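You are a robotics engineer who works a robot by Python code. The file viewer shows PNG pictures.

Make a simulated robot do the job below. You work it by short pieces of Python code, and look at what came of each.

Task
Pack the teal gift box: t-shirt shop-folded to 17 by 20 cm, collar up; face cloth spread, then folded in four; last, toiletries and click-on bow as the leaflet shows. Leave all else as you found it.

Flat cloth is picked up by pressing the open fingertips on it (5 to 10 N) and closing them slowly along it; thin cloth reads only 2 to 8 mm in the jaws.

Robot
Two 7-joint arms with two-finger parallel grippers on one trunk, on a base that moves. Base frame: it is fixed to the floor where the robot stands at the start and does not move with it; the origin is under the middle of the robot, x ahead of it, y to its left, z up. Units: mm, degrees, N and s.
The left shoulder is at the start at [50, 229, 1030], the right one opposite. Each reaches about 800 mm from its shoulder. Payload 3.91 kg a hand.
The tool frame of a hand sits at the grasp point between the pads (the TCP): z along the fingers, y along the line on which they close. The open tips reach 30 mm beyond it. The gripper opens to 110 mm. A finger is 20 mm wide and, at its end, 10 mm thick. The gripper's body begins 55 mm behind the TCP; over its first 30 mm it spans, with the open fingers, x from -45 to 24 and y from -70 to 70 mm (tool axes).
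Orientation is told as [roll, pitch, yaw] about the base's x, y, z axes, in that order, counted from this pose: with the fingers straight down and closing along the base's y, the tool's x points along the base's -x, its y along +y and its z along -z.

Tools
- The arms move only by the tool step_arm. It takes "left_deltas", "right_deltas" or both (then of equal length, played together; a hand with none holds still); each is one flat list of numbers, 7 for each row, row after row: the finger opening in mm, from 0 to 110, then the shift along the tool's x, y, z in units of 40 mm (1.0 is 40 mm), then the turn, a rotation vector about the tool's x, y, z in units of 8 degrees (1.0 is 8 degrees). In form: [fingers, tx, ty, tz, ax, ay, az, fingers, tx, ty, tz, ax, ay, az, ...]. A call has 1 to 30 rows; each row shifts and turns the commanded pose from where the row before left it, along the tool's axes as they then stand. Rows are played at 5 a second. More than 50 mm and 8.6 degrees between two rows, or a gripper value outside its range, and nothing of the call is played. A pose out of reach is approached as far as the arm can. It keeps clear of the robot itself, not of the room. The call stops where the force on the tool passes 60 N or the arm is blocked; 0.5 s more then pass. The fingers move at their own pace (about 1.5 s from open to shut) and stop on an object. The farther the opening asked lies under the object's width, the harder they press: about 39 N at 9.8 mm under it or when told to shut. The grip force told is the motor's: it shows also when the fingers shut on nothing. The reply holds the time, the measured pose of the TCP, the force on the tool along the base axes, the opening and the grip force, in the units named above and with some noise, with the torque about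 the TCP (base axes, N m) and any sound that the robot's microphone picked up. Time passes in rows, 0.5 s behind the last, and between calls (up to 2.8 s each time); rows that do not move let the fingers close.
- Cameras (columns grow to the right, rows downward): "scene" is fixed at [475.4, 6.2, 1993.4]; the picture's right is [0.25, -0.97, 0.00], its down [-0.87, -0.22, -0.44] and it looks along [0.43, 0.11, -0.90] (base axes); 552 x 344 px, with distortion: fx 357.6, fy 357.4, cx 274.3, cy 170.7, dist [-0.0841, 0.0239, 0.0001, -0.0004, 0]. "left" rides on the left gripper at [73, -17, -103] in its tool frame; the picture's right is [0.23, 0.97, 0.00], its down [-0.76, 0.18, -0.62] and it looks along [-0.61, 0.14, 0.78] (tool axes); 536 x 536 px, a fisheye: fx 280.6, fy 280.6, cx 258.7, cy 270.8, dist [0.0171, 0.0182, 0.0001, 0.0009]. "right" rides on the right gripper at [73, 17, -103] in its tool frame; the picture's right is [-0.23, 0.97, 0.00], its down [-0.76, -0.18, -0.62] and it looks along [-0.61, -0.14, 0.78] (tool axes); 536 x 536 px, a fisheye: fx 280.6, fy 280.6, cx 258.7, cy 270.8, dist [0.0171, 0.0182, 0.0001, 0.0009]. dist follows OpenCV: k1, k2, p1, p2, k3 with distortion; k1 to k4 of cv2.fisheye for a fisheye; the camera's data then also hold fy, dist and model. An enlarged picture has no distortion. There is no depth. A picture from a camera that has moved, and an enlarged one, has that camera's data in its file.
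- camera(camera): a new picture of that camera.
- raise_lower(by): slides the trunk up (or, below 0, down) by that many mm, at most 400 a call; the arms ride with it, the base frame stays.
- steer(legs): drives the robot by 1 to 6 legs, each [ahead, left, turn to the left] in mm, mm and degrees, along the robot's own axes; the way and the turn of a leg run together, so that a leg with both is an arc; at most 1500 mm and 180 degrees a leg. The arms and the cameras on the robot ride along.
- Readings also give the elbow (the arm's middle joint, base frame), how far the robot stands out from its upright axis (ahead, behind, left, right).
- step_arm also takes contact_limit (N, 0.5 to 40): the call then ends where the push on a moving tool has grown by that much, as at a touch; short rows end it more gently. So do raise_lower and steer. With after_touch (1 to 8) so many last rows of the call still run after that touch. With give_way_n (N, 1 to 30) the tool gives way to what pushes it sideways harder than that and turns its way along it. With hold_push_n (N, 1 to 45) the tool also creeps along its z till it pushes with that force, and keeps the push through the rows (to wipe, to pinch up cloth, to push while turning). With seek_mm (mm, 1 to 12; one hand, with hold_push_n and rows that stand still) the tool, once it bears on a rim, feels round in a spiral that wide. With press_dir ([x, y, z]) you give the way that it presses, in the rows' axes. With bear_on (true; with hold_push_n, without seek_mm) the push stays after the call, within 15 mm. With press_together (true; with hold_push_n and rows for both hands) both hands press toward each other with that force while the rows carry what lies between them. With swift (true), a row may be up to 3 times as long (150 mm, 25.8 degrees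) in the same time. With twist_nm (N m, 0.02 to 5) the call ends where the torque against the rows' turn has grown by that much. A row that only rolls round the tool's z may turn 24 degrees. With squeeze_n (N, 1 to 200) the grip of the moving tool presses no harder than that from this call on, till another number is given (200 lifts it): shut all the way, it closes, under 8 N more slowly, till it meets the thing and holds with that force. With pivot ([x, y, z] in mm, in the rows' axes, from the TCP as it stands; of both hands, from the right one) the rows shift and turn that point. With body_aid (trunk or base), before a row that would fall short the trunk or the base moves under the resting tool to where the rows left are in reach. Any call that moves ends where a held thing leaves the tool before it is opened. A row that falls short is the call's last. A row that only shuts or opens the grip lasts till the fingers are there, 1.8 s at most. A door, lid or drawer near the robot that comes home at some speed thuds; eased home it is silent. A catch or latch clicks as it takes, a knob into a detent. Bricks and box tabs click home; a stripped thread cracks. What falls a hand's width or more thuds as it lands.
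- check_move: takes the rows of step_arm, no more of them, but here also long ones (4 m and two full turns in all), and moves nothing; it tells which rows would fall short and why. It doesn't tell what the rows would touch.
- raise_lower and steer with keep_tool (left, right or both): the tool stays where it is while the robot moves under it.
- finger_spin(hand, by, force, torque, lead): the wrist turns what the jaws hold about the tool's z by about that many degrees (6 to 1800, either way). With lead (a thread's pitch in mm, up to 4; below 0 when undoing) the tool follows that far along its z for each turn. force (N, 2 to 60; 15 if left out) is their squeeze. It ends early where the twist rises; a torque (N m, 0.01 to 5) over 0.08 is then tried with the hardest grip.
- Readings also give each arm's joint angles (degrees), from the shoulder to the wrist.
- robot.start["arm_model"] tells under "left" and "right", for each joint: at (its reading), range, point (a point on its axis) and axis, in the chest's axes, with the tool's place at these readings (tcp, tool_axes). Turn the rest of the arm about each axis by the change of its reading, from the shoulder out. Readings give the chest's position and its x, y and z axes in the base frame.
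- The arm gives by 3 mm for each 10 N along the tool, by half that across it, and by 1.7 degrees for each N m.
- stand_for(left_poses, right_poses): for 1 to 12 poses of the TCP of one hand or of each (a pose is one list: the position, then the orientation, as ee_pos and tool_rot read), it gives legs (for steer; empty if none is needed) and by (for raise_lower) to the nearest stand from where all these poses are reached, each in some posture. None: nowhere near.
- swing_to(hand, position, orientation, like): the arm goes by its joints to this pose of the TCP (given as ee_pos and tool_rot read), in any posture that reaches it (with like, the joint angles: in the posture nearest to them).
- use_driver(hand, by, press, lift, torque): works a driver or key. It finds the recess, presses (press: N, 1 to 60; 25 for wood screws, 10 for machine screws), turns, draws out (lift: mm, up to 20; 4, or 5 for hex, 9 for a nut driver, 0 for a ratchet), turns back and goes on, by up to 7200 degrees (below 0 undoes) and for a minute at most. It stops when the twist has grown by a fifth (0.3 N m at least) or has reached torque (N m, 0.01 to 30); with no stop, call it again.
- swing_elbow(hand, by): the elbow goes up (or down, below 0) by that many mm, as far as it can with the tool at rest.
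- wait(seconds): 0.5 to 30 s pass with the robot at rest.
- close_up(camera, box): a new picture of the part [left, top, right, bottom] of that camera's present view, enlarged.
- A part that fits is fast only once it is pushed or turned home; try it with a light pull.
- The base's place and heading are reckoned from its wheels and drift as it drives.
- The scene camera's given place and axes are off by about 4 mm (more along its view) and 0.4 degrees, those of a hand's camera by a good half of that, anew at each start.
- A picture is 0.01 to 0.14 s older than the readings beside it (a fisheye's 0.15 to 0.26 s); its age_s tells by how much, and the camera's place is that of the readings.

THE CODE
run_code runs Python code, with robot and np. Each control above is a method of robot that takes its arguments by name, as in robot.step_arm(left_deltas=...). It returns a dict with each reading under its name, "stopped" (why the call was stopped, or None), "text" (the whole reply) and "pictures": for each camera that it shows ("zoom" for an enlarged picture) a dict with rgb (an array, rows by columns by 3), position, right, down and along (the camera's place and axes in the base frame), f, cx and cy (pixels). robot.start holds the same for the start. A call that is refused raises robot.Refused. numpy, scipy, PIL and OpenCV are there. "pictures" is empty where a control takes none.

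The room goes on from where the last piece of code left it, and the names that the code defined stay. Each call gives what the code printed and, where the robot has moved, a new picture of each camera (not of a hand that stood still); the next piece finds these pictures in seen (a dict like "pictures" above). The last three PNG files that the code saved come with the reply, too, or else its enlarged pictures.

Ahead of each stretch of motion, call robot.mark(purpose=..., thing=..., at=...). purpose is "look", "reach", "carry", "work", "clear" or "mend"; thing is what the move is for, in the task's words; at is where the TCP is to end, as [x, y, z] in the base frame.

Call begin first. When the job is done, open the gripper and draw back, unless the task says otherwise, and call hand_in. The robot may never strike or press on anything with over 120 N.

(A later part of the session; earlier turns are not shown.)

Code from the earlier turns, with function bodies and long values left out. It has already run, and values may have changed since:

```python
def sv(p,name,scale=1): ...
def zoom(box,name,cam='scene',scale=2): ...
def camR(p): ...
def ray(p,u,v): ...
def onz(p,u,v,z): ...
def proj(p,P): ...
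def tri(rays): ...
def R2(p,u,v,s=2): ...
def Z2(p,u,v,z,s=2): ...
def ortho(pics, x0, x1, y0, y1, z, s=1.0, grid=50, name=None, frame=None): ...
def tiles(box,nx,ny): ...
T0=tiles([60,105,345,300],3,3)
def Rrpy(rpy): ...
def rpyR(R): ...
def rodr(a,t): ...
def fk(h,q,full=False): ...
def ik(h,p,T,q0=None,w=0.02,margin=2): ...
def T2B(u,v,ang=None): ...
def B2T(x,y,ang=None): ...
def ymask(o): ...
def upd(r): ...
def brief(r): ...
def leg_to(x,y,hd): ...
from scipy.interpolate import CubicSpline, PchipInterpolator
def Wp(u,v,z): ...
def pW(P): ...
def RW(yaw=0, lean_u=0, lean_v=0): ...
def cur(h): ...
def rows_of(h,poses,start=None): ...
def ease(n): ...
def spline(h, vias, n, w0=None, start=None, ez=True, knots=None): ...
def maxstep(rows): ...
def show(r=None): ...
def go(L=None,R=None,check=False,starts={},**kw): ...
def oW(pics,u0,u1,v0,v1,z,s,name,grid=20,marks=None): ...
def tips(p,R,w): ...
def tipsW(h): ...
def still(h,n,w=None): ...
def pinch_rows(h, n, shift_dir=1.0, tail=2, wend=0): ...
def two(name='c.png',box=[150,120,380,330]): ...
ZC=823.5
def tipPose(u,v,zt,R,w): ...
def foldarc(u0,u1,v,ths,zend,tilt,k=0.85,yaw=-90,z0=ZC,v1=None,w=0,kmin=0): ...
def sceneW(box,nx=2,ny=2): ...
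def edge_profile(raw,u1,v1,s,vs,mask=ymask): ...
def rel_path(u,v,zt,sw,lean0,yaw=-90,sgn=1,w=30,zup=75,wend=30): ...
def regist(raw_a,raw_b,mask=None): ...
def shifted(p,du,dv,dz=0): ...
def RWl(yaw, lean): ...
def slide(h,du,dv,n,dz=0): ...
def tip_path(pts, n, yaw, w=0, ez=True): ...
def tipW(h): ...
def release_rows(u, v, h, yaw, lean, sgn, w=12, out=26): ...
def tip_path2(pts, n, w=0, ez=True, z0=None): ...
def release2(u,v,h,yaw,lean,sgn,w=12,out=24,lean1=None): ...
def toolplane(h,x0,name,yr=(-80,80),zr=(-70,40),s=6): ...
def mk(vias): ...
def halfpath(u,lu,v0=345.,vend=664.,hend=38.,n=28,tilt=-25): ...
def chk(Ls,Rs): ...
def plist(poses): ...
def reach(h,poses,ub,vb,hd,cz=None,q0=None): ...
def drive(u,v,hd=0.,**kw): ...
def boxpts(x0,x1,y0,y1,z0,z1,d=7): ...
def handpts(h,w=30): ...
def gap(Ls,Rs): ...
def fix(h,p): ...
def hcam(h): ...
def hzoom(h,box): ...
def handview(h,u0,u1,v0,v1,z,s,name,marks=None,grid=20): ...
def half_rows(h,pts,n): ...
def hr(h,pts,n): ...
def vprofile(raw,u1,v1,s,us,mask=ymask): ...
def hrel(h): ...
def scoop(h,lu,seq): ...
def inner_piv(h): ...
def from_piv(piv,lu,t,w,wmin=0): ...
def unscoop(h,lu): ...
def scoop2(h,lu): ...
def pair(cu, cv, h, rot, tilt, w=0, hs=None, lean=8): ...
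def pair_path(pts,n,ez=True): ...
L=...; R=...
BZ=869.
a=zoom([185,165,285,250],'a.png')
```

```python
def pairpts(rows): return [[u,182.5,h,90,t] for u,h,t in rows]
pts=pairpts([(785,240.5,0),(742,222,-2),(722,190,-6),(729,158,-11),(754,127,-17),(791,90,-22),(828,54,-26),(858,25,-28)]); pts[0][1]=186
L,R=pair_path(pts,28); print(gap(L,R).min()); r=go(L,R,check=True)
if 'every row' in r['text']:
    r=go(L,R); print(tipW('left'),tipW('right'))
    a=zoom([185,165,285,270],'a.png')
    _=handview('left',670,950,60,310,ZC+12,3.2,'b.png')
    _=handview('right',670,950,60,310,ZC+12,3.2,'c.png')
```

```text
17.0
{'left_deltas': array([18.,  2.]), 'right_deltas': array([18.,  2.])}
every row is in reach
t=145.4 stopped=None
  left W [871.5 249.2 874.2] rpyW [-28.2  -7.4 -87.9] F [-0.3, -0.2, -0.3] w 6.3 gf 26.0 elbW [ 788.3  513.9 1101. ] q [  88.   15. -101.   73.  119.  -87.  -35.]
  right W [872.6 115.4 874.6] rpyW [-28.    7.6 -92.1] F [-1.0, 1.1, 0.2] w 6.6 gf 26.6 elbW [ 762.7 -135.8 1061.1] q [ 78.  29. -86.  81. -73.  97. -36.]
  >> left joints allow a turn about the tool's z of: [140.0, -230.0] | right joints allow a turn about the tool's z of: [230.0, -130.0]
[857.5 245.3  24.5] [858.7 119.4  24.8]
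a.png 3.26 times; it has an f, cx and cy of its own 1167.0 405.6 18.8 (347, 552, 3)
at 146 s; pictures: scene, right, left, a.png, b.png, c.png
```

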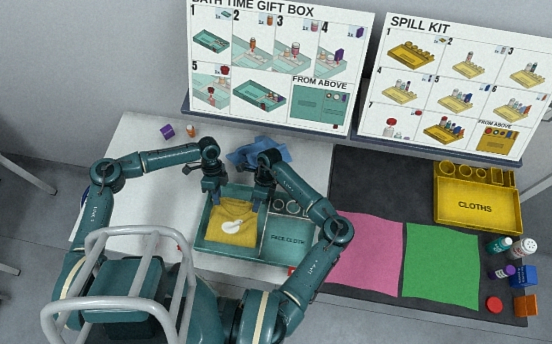

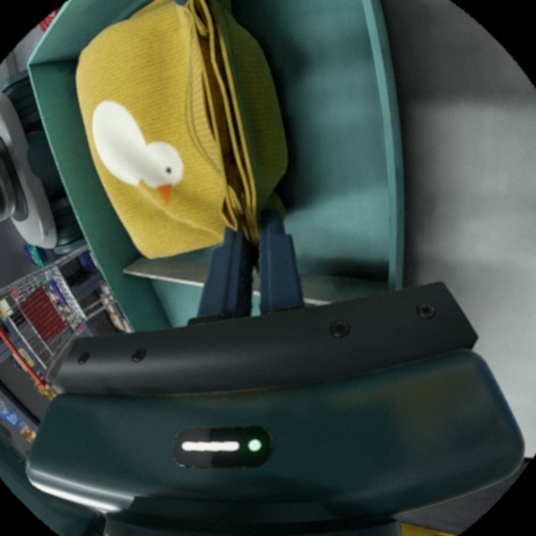

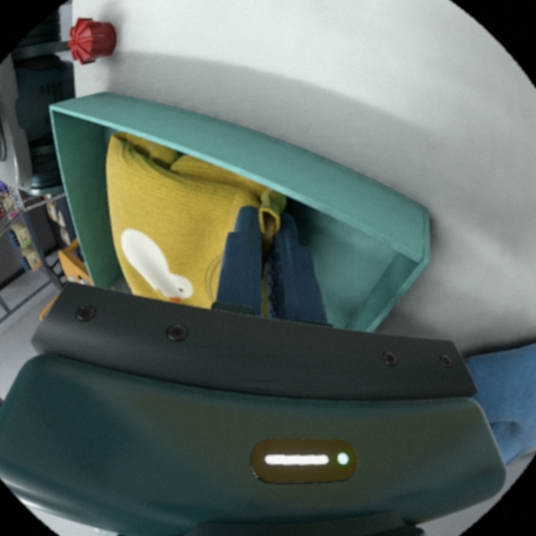

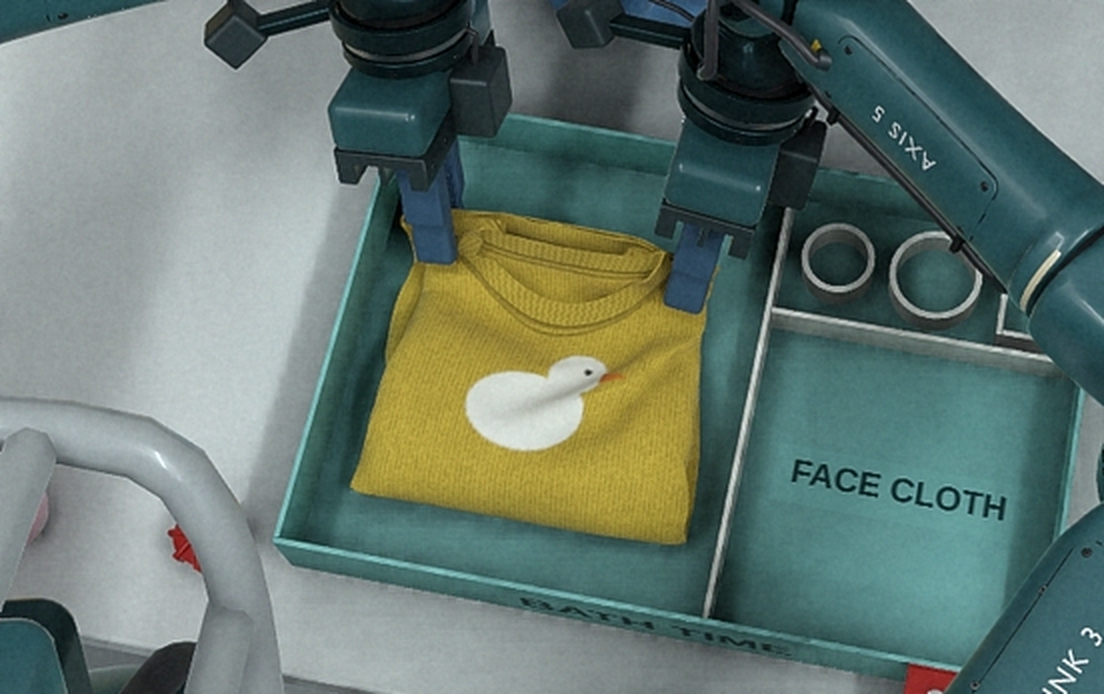

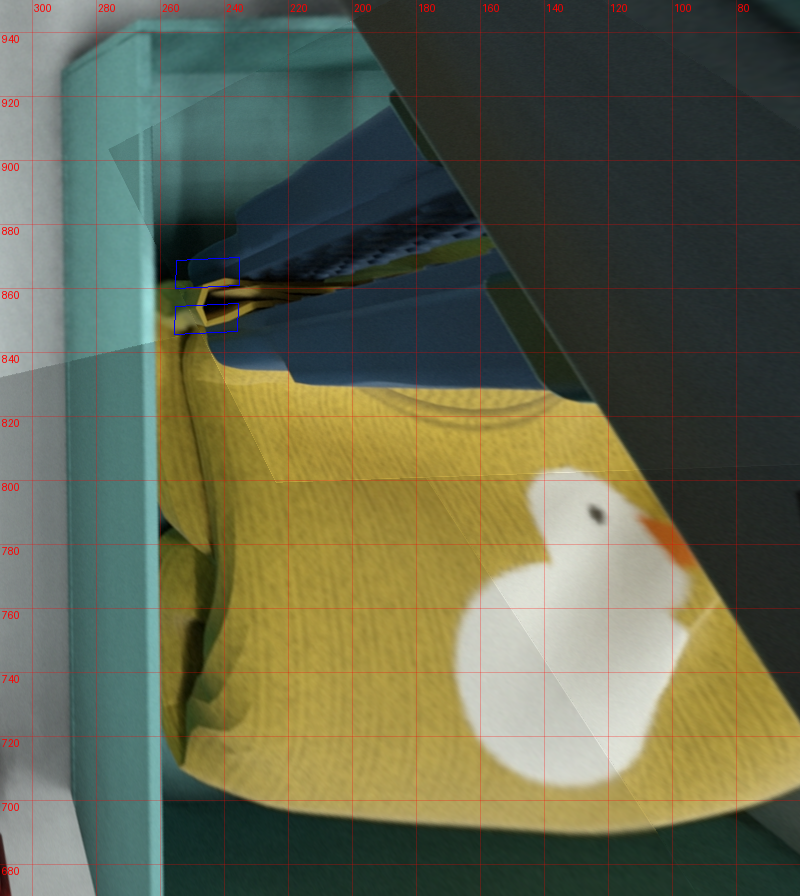

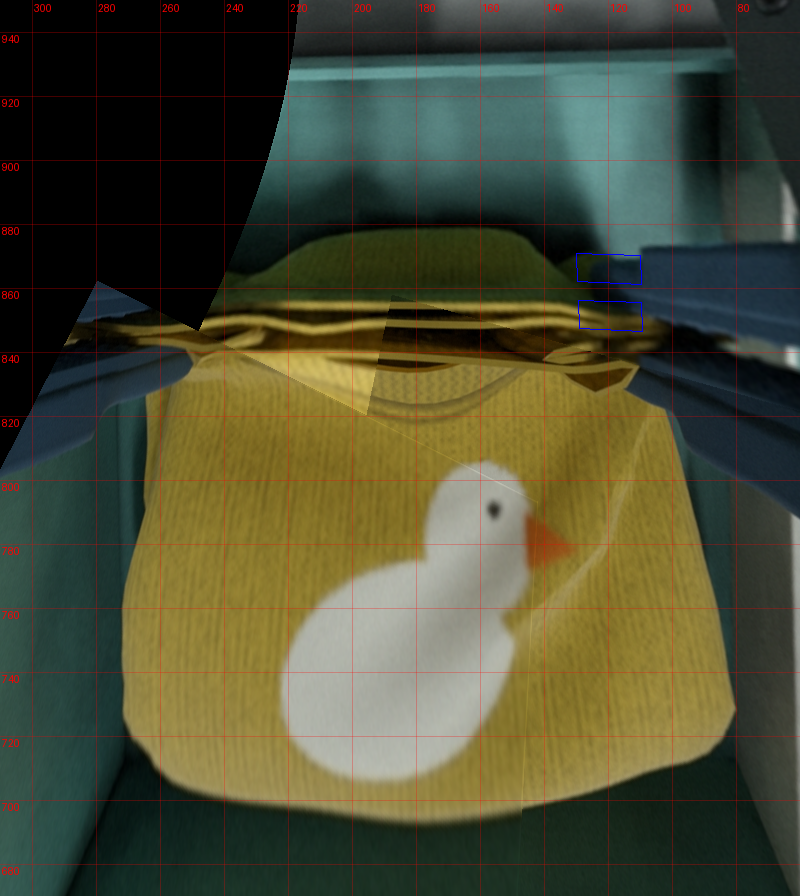

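```python
raw=oW(a,680,960,50,310,ZC+12,3.4,'a.png')
print(edge_profile(raw,960,310,3.4,range(100,270,20))); print(vprofile(raw,960,310,3.4,range(740,880,20)))
```

```text
[(100, np.float64(742.9), np.float64(815.9)), (120, np.float64(741.8), np.float64(862.9)), (140, np.float64(741.2), np.float64(895.6)), (160, np.float64(740.9), np.float64(898.5)), (180, np.float64(740.9), np.float64(898.8)), (200, np.float64(740.6), np.float64(899.1)), (220, np.float64(740.3), np.float64(898.8)), (240, np.float64(740.0), np.float64(896.8)), (260, np.float64(740.3), np.float64(863.8))]
[(740, 237.4, 259.1), (760, 91.2, 261.5), (780, 92.6, 262.1), (800, 95.9, 261.8), (820, 100.9, 263.8), (840, 104.1, 265.6), (860, 105.3, 262.6)]
at 146 s; pictures: a.png
```

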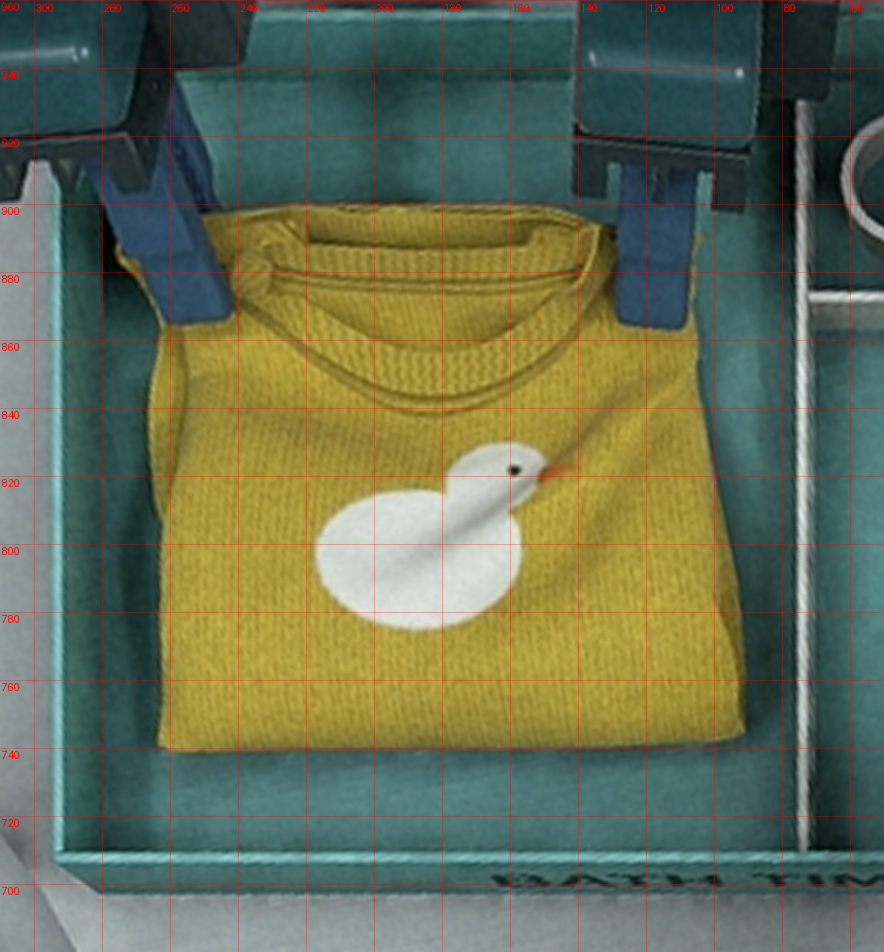

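```python
L,R=pair_path(pairpts([(858,24.6,-28),(848,18,-30),(836,15,-32)]),7); print(gap(L,R).min()); r=go(L,R,check=True)
if 'every row' in r['text']:
    r=go(L,R); print(tipW('left'),tipW('right'))
    a=zoom([185,165,285,270],'b.png')
    raw=oW(a,680,960,50,310,ZC+12,3.4,'a.png')
    print(edge_profile(raw,960,310,3.4,range(100,270,20))); print(vprofile(raw,960,310,3.4,range(740,880,20)))
```

```text
16.0
{'left_deltas': array([4.2, 0.8]), 'right_deltas': array([4.2, 0.8])}
every row is in reach
t=147.4 stopped=None
  left W [852.7 249.  865.1] rpyW [-31.8  -7.9 -87.7] F [1.2, 0.1, 2.4] w 6.3 gf 25.8 elbW [ 786.5  516.9 1090.9] q [  85.   15. -101.   75.  120.  -88.  -35.]
  right W [851.8 114.9 864.2] rpyW [-32.3   7.6 -92.2] F [0.1, 1.3, 1.5] w 6.6 gf 25.9 elbW [ 759.7 -138.6 1055. ] q [ 76.  29. -87.  82. -71.  97. -36.]
  >> left joints allow a turn about the tool's z of: [140.0, -230.0] | right joints allow a turn about the tool's z of: [230.0, -140.0]
[837.  244.9  16.3] [835.9 118.9  15.6]
b.png 3.26 times; it has an f, cx and cy of its own 1167.0 405.6 18.8 (347, 552, 3)
[(100, np.float64(732.9), np.float64(814.1)), (120, np.float64(730.9), np.float64(837.9)), (140, np.float64(730.3), np.float64(870.6)), (160, np.float64(730.0), np.float64(874.1)), (180, np.float64(729.7), np.float64(875.0)), (200, np.float64(729.7), np.float64(875.6)), (220, np.float64(729.4), np.float64(876.2)), (240, np.float64(728.8), np.float64(873.8)), (260, np.float64(730.3), np.float64(842.6))]
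[(740, 90.6, 260.9), (760, 90.9, 261.2), (780, 92.6, 261.8), (800, 96.8, 263.8), (820, 102.4, 266.2), (840, 127.1, 261.8), (860, 127.6, 272.9)]
at 147 s; pictures: scene, right, left, b.png, a.png
```

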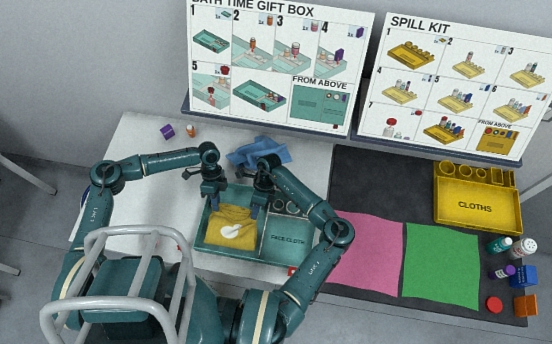

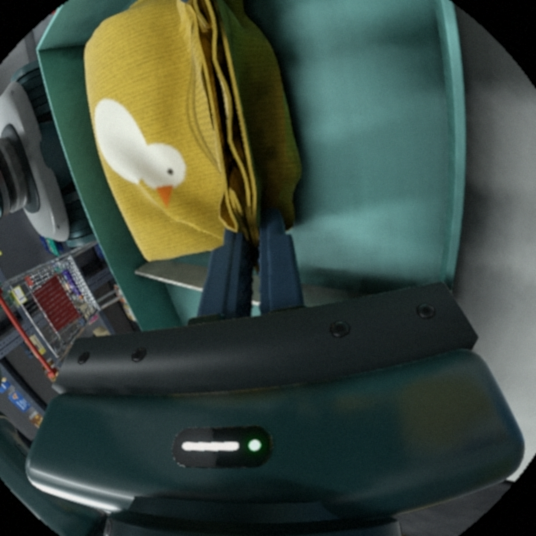

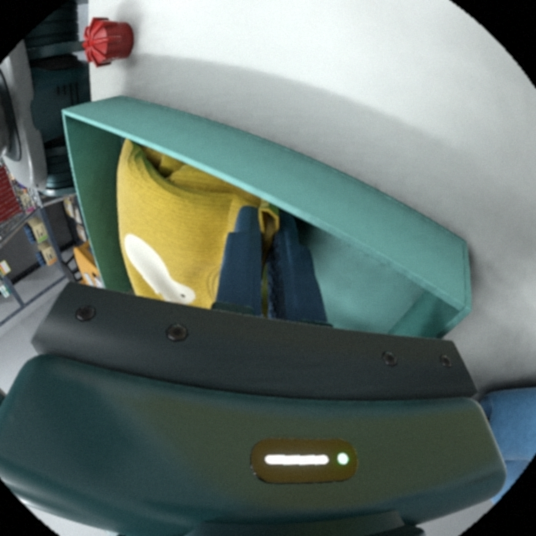

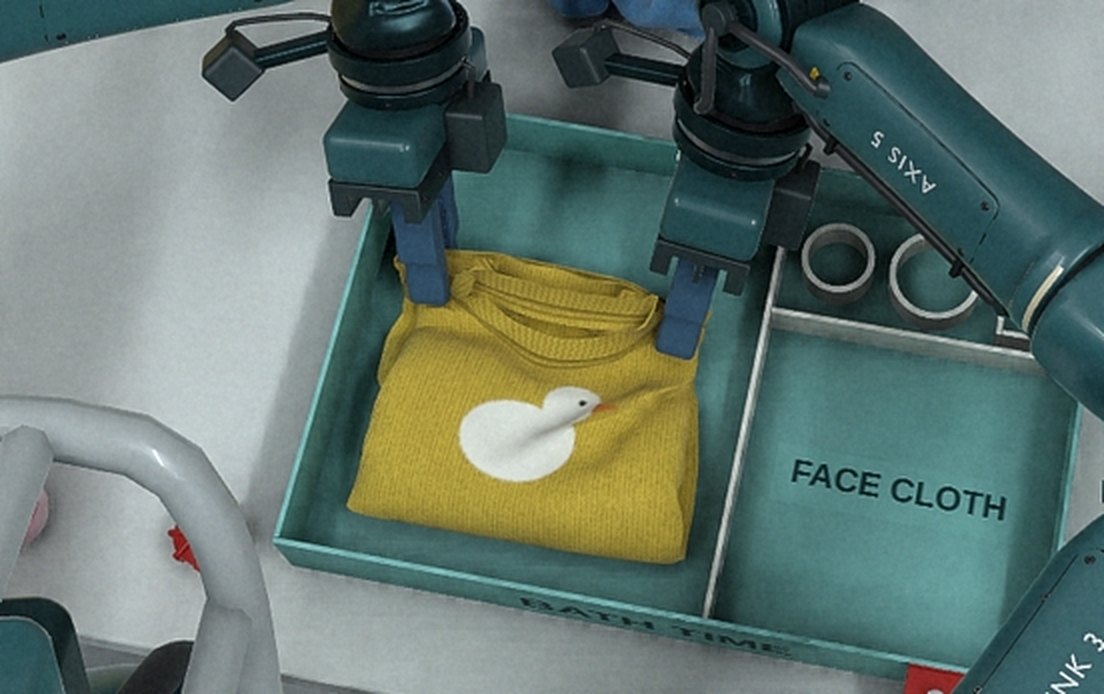

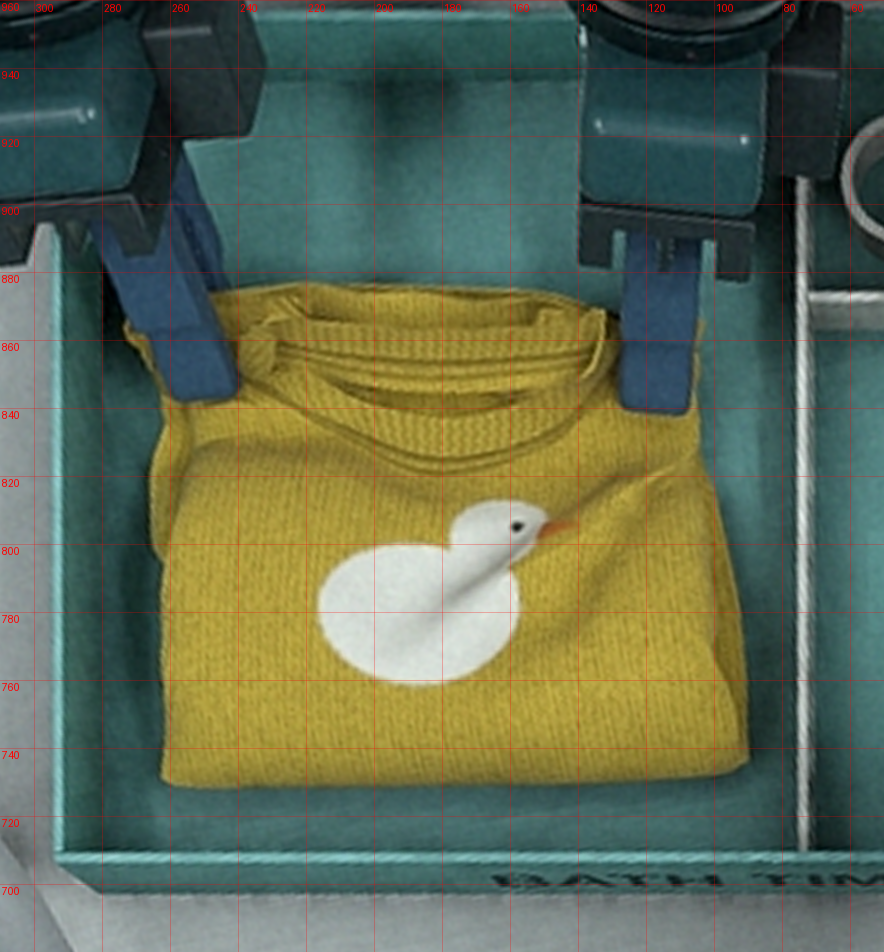

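```python
L,R=pair_path(pairpts([(836.5,16,-32),(852,21,-34),(866,19,-36)]),7); print(gap(L,R).min()); r=go(L,R,check=True)
if 'every row' in r['text']:
    r=go(L,R); print(tipW('left'),tipW('right'))
    a=zoom([185,165,285,270],'b.png')
    raw=oW(a,680,960,50,310,ZC+12,3.4,'a.png')
    print(edge_profile(raw,960,310,3.4,range(100,270,20))); print(vprofile(raw,960,310,3.4,range(740,880,20)))
```

```text
16.0
{'left_deltas': array([5.9, 0.8]), 'right_deltas': array([5.9, 0.8])}
every row is in reach
t=149.1 stopped=None
  left W [883.1 249.3 865.3] rpyW [-36.6  -7.4 -87.6] F [-0.1, 0.0, 0.3] w 6.3 gf 26.0 elbW [ 791.3  483.5 1081.1] q [  84.    9. -100.   59.  122.  -96.  -42.]
  right W [883.  116.4 865.9] rpyW [-36.3   7.3 -92.4] F [-1.3, 0.9, 0.4] w 6.6 gf 25.9 elbW [ 772.6 -107.3 1055.1] q [ 77.  23. -87.  68. -69. 103. -42.]
  >> left joints allow a turn about the tool's z of: [130.0, -230.0] | right joints allow a turn about the tool's z of: [230.0, -130.0]
[865.3 245.5  17.9] [865.4 120.2  18.4]
b.png 3.26 times; it has an f, cx and cy of its own 1167.0 405.6 18.8 (347, 552, 3)
[(100, np.float64(746.8), np.float64(819.7)), (120, np.float64(745.6), np.float64(869.7)), (140, np.float64(744.4), np.float64(902.4)), (160, np.float64(743.8), np.float64(905.6)), (180, np.float64(744.1), np.float64(905.9)), (200, np.float64(744.1), np.float64(906.5)), (220, np.float64(743.8), np.float64(906.5)), (240, np.float64(743.2), np.float64(905.0)), (260, np.float64(743.2), np.float64(870.9))]
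[(760, 89.4, 260.3), (780, 90.3, 261.2), (800, 93.8, 260.9), (820, 98.8, 264.1), (840, 104.1, 264.4), (860, 105.6, 262.1)]
at 149 s; pictures: scene, right, left, b.png, a.png
```

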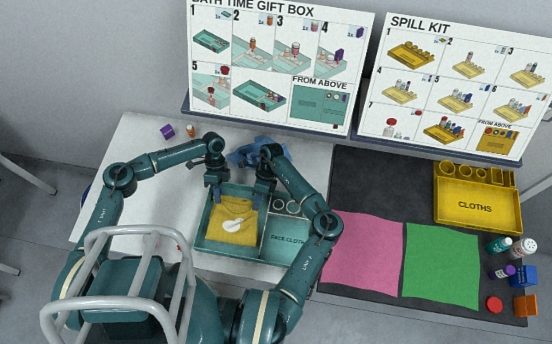

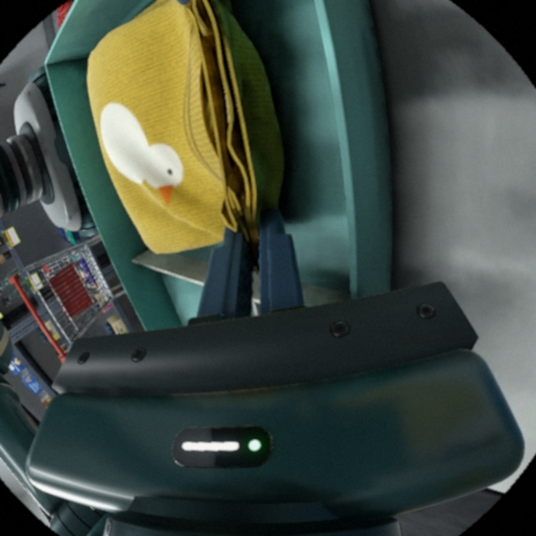

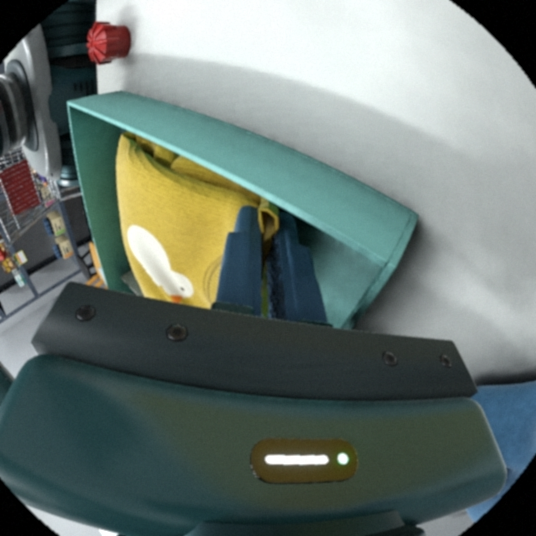

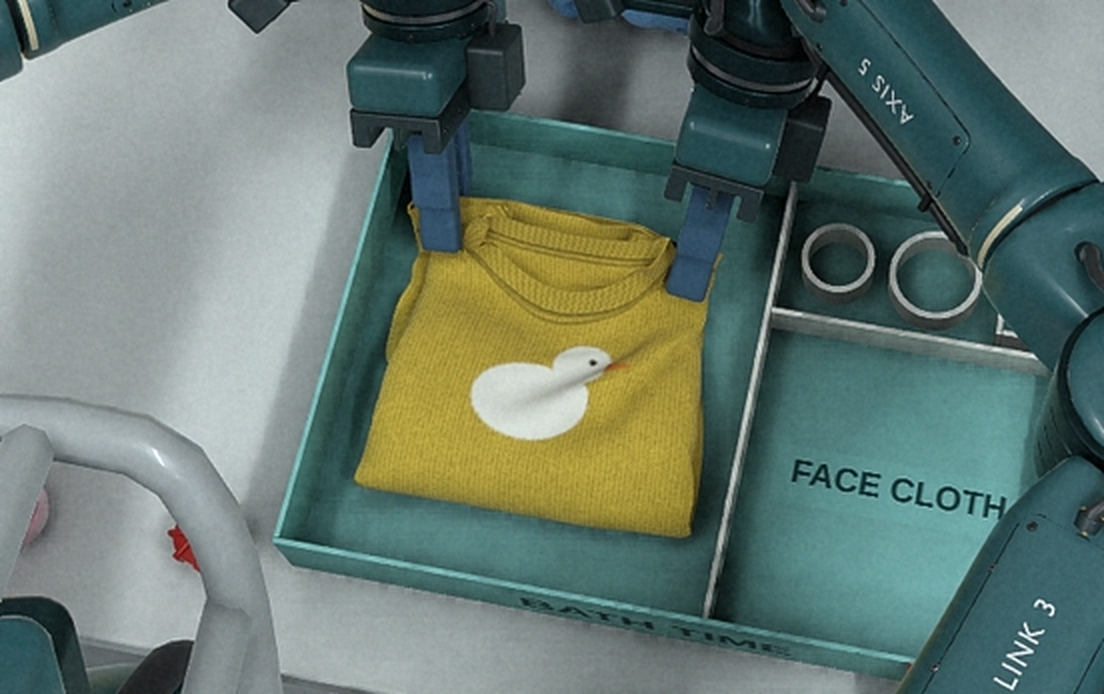

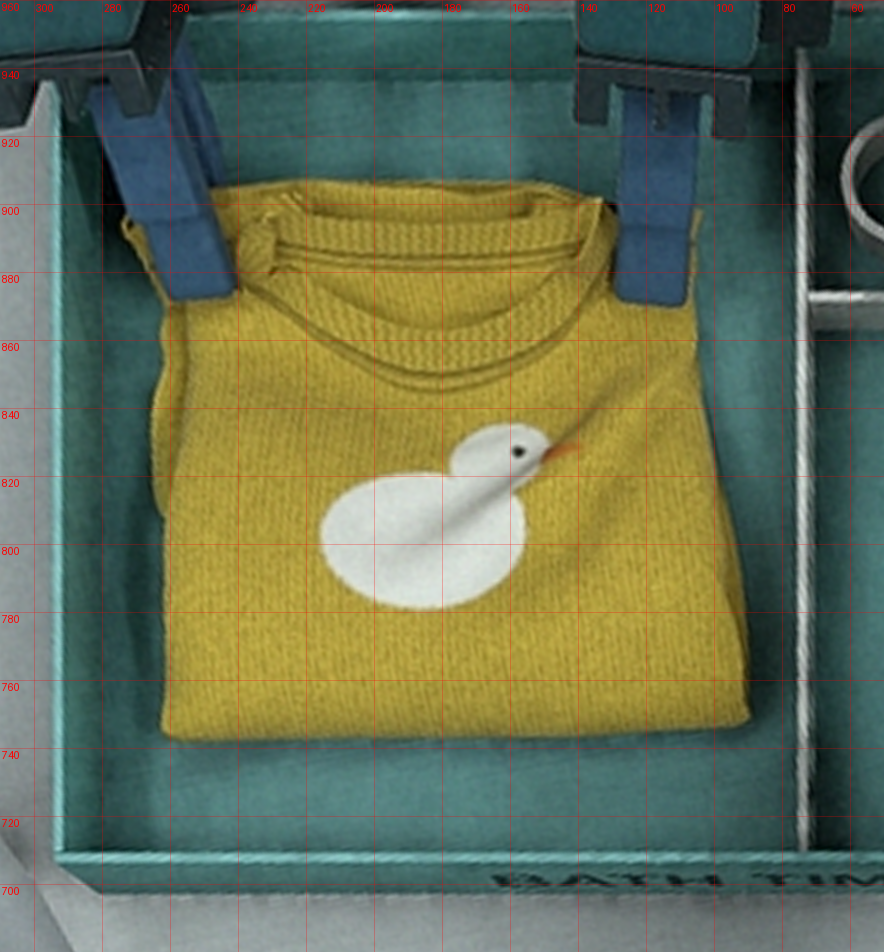

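```python
def boxrel(i):
    p,R,_=pair(865.5,182.7,18.2,90,-36)[i]; rows=[]
    for ww in (12,19): rows.append((p-R[:,1]*(ww-7)/2,R,ww))
    for du,hh,t in((2,20,-33),(9,21,-29),(16,24,-24),(19,36,-17),(14,56,-10),(-8,72,-4),(-35,76,0),(-52,72,0)):
        q=pair(865.5+du,182.7+(0 if du>0 else -3),hh,90,t,w=19 if hh<50 else 10)[i]; rows.append(q)
    return rows
L=boxrel(0); R=boxrel(1); print(gap(L,R).min()); r=go(L,R,check=True)
if 'every row' in r['text']:
    robot.mark(purpose='clear',thing='folded t-shirt (let go)',at=list(L[-1][0]))
    r=go(L,R); print(tipW('left'),tipW('right'))
    a=zoom([185,165,285,270],'b.png')
    raw=oW(a,680,960,50,310,ZC+12,3.4,'a.png')
    print(edge_profile(raw,960,310,3.4,range(100,270,20))); print(vprofile(raw,960,310,3.4,range(740,880,20)))
    _=handview('right',670,950,60,310,ZC+12,3.4,'c.png')
```

```text
16.0
{'left_deltas': array([30.1,  7. ]), 'right_deltas': array([30.1,  7. ])}
every row is in reach
t=151.6 stopped=None
  left W [812.9 246.9 925.5] rpyW [ -0.1  -8.  -90. ] F [-0.1, 0.1, -0.3] w 8.6 gf 0.3 elbW [ 769.4  565.1 1173.1] q [ 102.   24. -104.  112.   97.  -70.   -5.]
  right W [813.  112.3 925.5] rpyW [  0.3   8.4 -90. ] F [-0.4, 0.1, -1.1] w 9.2 gf 0.3 elbW [ 725.7 -202.7 1099.1] q [ 85.  44. -85. 120. -91.  85. -13.]
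  >> left joints allow a turn about the tool's z of: [160.0, -180.0] | right joints allow a turn about the tool's z of: [180.0, -150.0]
[812.8 242.7  72.3] [813.2 116.7  72.3]
b.png 3.26 times; it has an f, cx and cy of its own 1167.0 405.6 18.8 (347, 552, 3)
[(100, np.float64(744.1), np.float64(806.5)), (120, np.float64(742.4), np.float64(809.1)), (140, np.float64(740.6), np.float64(808.8)), (160, np.float64(739.7), np.float64(864.4)), (180, np.float64(739.4), np.float64(867.4)), (200, np.float64(738.8), np.float64(869.7)), (220, np.float64(738.2), np.float64(865.6)), (240, np.float64(738.2), np.float64(860.0)), (260, np.float64(739.4), np.float64(829.4))]
[(740, 154.4, 260.3), (760, 89.7, 259.7), (780, 90.9, 260.3), (800, 93.8, 260.3), (820, 147.9, 267.4), (840, 148.5, 247.6), (860, 148.8, 244.7)]
at 152 s; pictures: scene, right, left, b.png, a.png, c.png
```

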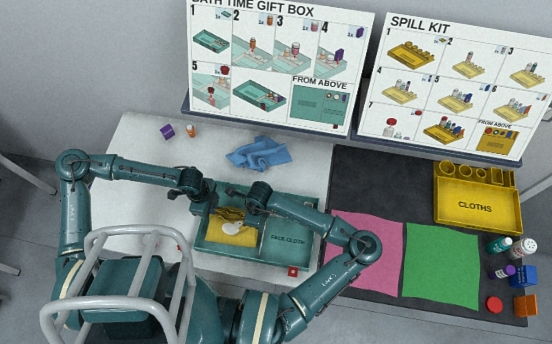

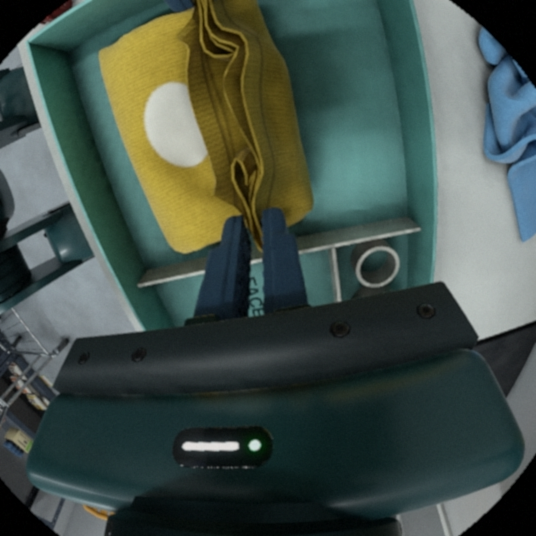

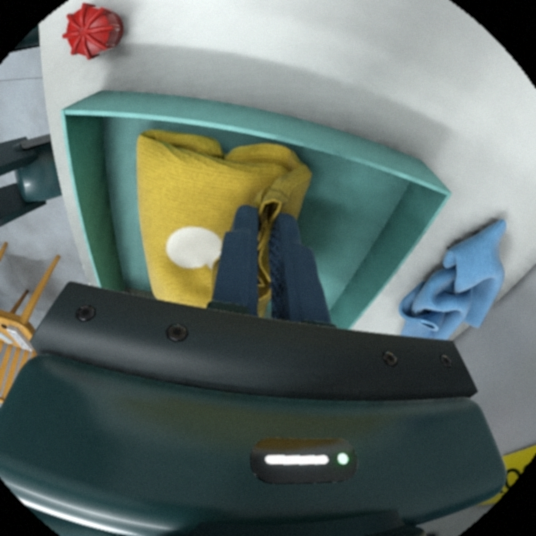

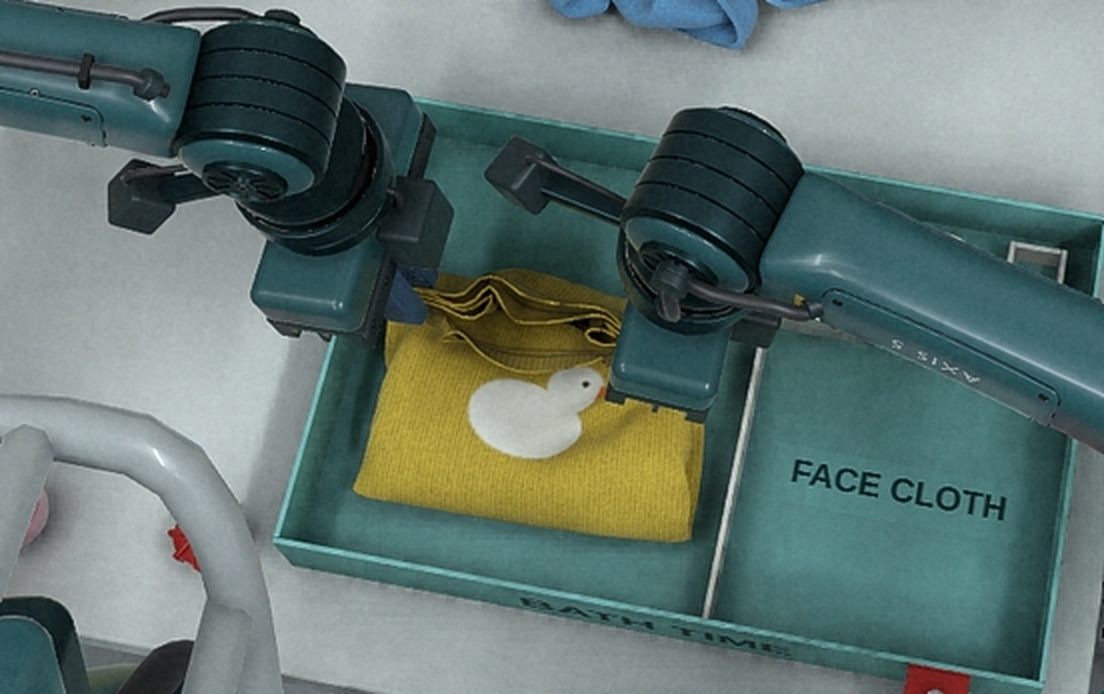

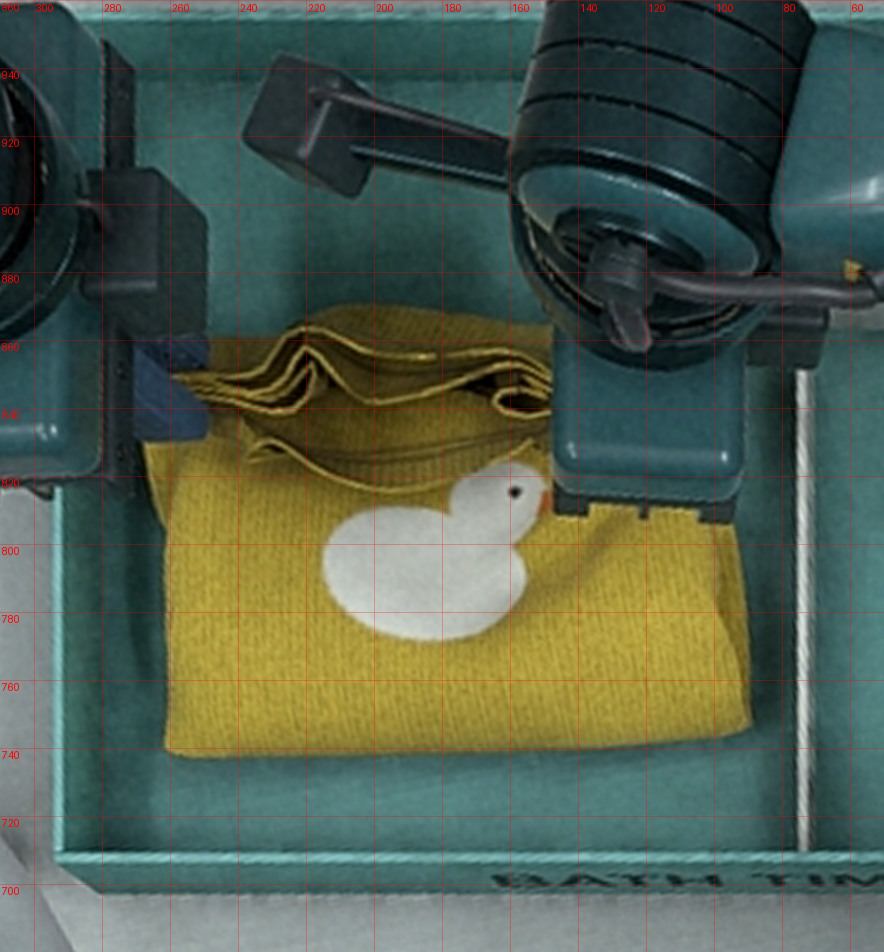

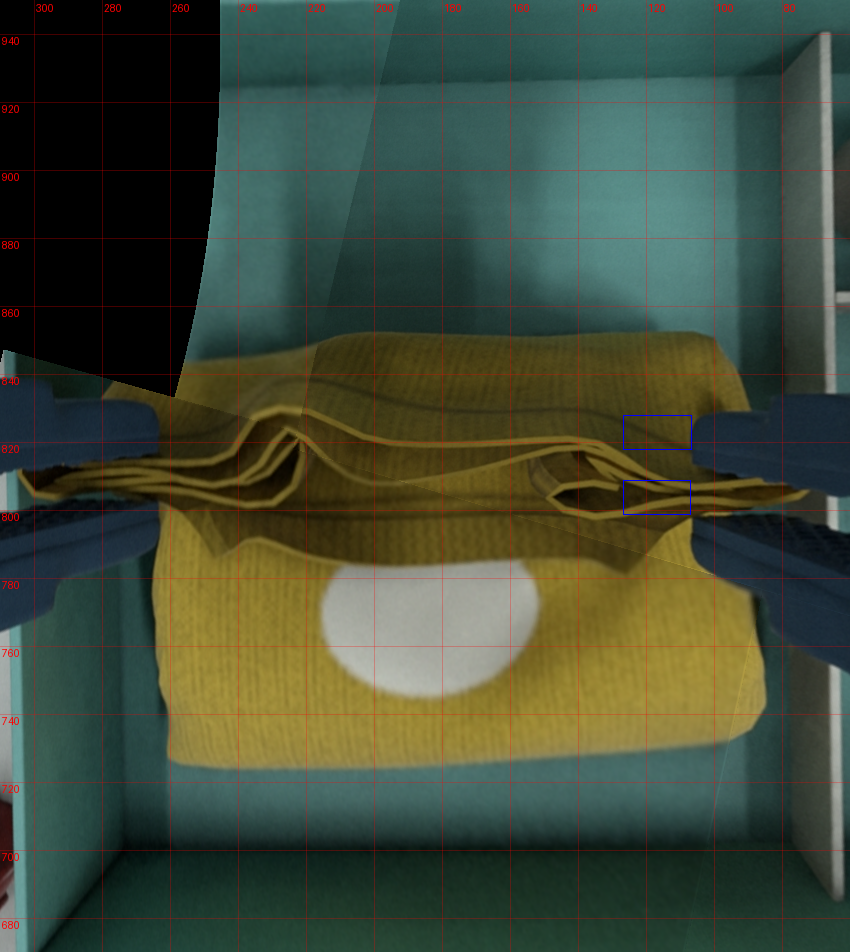

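```python
def pair_path_w(pts,n,ez=True):
    # rows: u,v,h,tilt,w
    pts=np.array(pts,float); k=np.linspace(0,1,len(pts)); s=ease(n) if ez else np.arange(1,n+1)/n
    q=PchipInterpolator(k,pts)(np.clip(s,0,1)); P=[pair(a[0],a[1],a[2],90,a[3],w=a[4]) for a in q]
    return [p[0] for p in P],[p[1] for p in P]
L,R=pair_path_w([[813,179.7,72,0,10],[836,180,62,-5,12],[858,181,45,-10,20],[874,181,31,-12,32],[884,181,27,-8,42],[889,181,48,-4,46],[880,181,88,0,46]],18)
print(gap(L,R).min()); r=go(L,R,check=True)
if 'every row' in r['text']:
    robot.mark(purpose='mend',thing='folded t-shirt (lay the collar end down)',at=list(L[-1][0]))
    r=go(L,R); print(tipW('left'),tipW('right'))
    a=zoom([185,165,285,270],'b.png')
    raw=oW(a,680,960,50,310,ZC+12,3.4,'a.png')
    _=handview('right',670,950,60,310,ZC+12,3.4,'c.png')
```

```text
19.0
{'left_deltas': array([12.4,  2.2]), 'right_deltas': array([12.4,  2.2])}
every row is in reach
t=155.8 stopped=None
  left W [880.  247.9 941.4] rpyW [  0.1  -8.1 -90.3] F [0.3, 0.3, -0.6] w 45.2 gf 0.0 elbW [ 773.6  551.9 1173.8] q [ 102.   22. -102.   97.  102.  -73.  -18.]
  right W [880.1 114.4 940.9] rpyW [ -0.3   8.  -90. ] F [-0.8, -0.1, -0.7] w 46.2 gf 0.0 elbW [ 744.2 -178.7 1109.9] q [ 88.  38. -85. 104. -88.  86. -23.]
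  >> left joints allow a turn about the tool's z of: [150.0, -220.0] | right joints allow a turn about the tool's z of: [190.0, -140.0]
[880.  243.7  88.2] [879.9 118.6  87.7]
b.png 3.26 times; it has an f, cx and cy of its own 1167.0 405.6 18.8 (347, 552, 3)
at 156 s; pictures: scene, right, left, b.png, a.png, c.png
```

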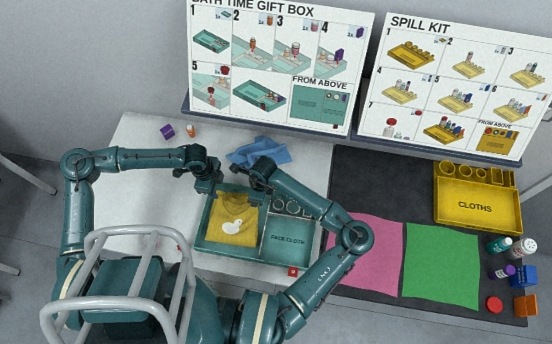

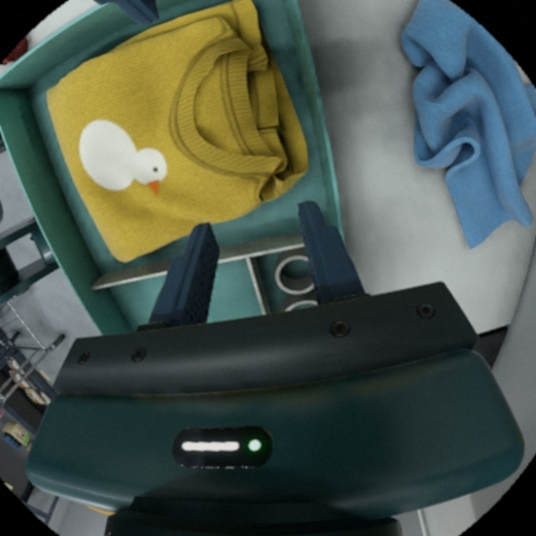

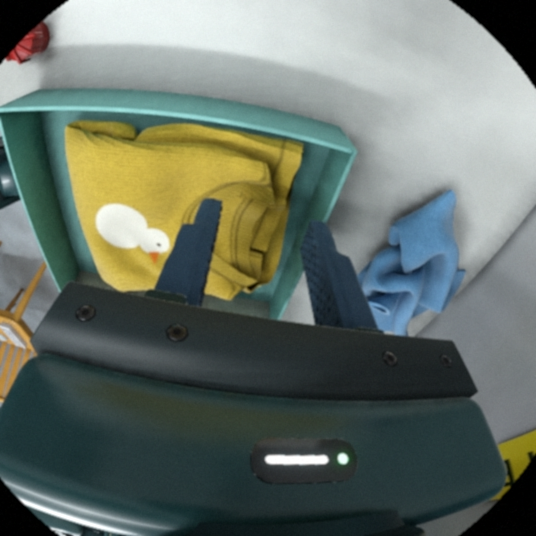

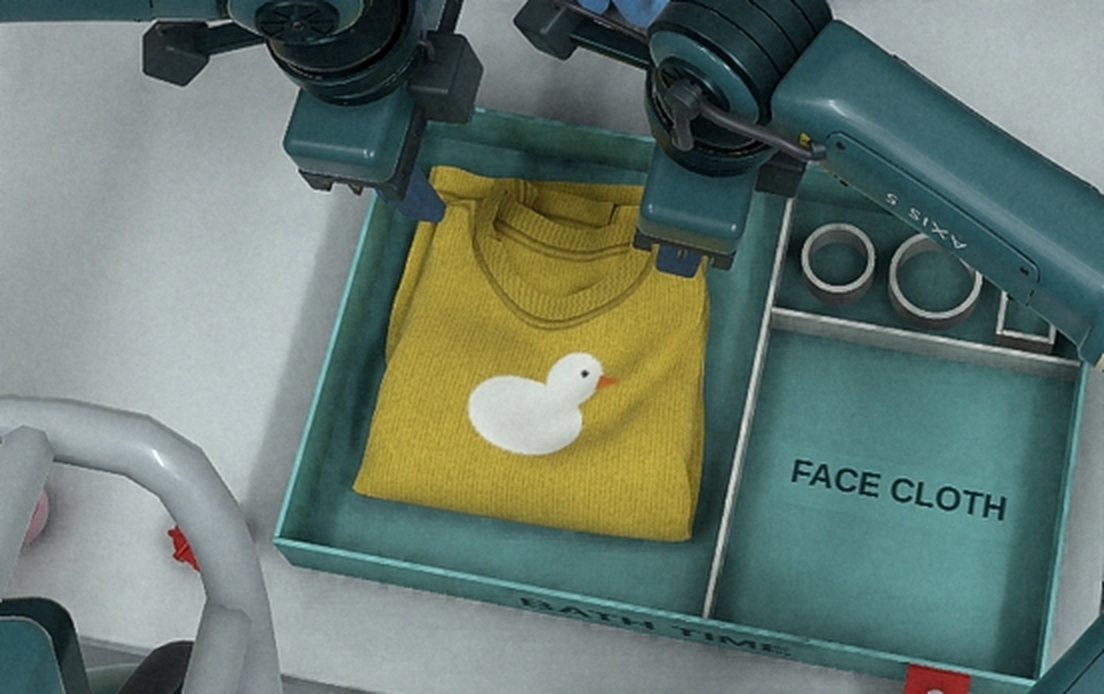

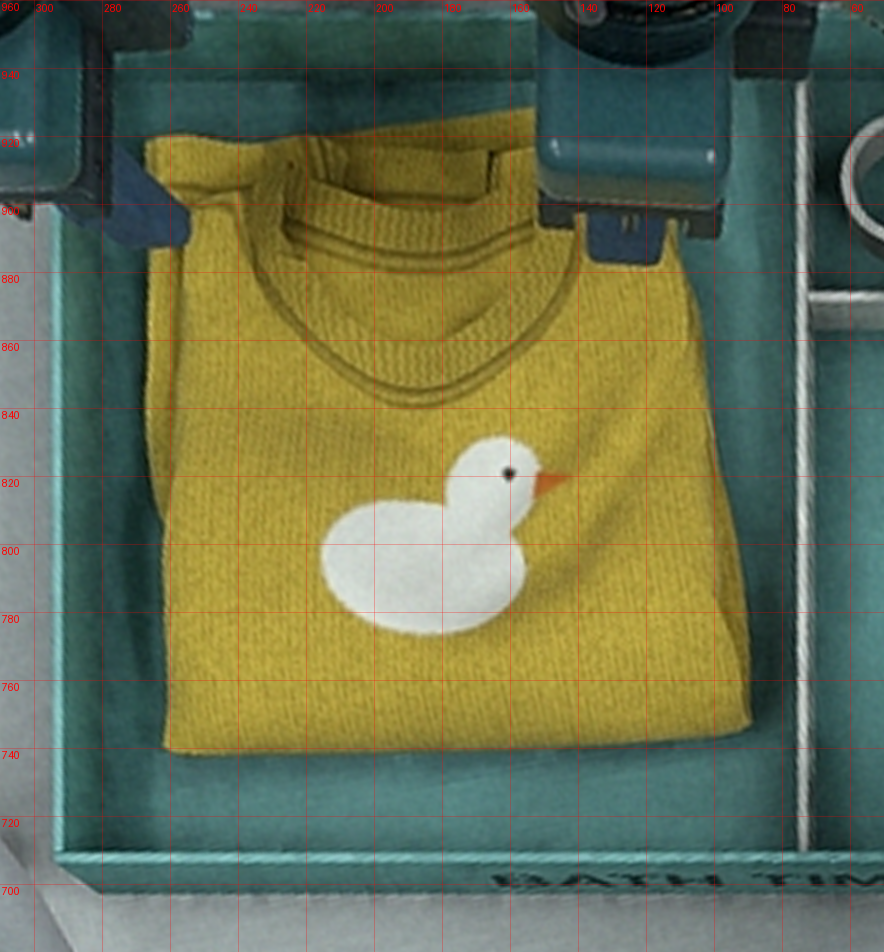

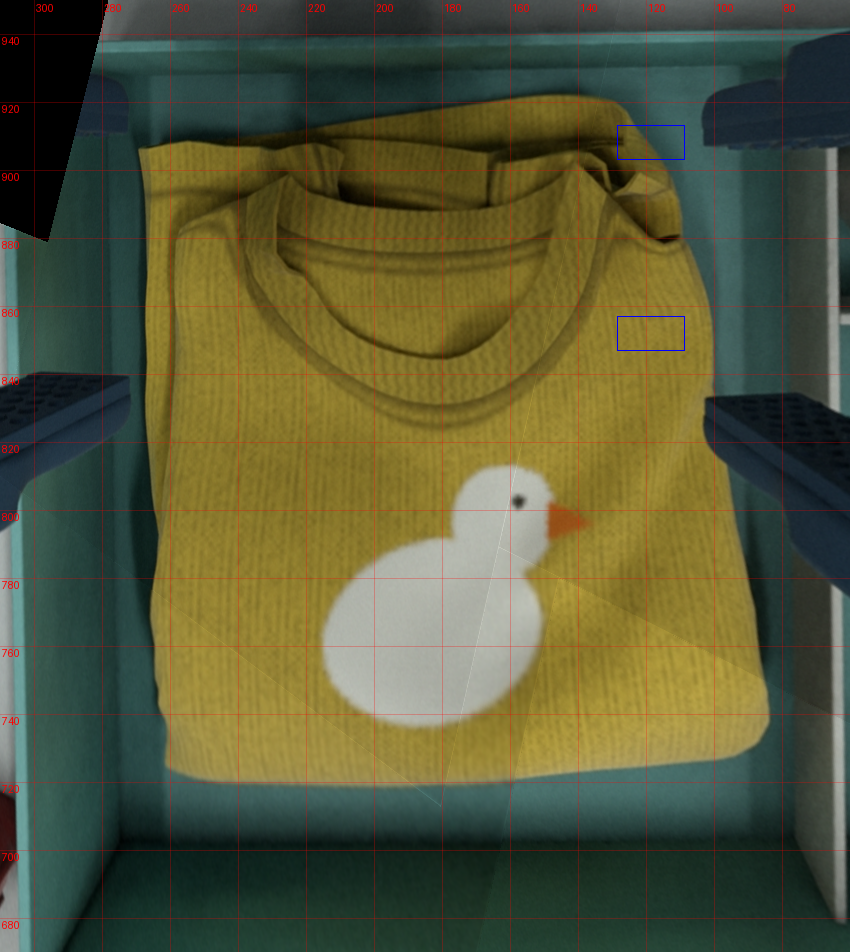

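```python
def pw(u,h,w,v=179,tilt=0): return pair(u,v,h,90,tilt,w=w,hs=58,lean=10)
L=spline('left',[pw(825,75,14)[0],pw(784,52,2)[0],pw(783,24,2)[0]],11); R=spline('right',[pw(825,75,14)[1],pw(784,52,2)[1],pw(783,24,2)[1]],11)
for u,hh in((786,21.5),(791,20.5),(797,20),(803,19.5),(807,19.5)):
    a_,b_=pw(u,hh,2); L.append(a_); R.append(b_)
print(gap(L,R).min()); r=go(L,R,check=True)
if 'every row' in r['text']:
    robot.mark(purpose='work',thing='folded t-shirt (smooth it flat)',at=list(L[-1][0]))
    r=go(L,R); print(tipW('left'),tipW('right'))
    _=handview('right',670,950,60,310,ZC+12,3.4,'c.png')
    a=zoom([185,165,285,270],'b.png')
```

```text
19.0
{'left_deltas': array([18.3,  0.5]), 'right_deltas': array([18.3,  0.5])}
every row is in reach
t=159.5 stopped=None
  left W [807.1 242.1 872.8] rpyW [ -0.1  -9.8 -89.6] F [-0.1, -0.1, -0.2] w 0.0 gf 27.4 elbW [ 774.3  560.8 1146. ] q [  96.   24. -108.  112.   90.  -64.   -2.]
  right W [807.6 115.1 872.4] rpyW [  0.2   9.7 -90. ] F [-0.9, 0.3, -0.5] w 0.0 gf 29.6 elbW [ 721.3 -204.2 1077.1] q [ 80.  44. -90. 120. -98.  78. -13.]
  >> left joints allow a turn about the tool's z of: [170.0, -170.0] | right joints allow a turn about the tool's z of: [190.0, -160.0]
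[807.  237.   19.7] [807.7 120.2  19.3]
b.png 3.26 times; it has an f, cx and cy of its own 1167.0 405.6 18.8 (347, 552, 3)
at 159 s; pictures: scene, right, left, c.png, b.png
```

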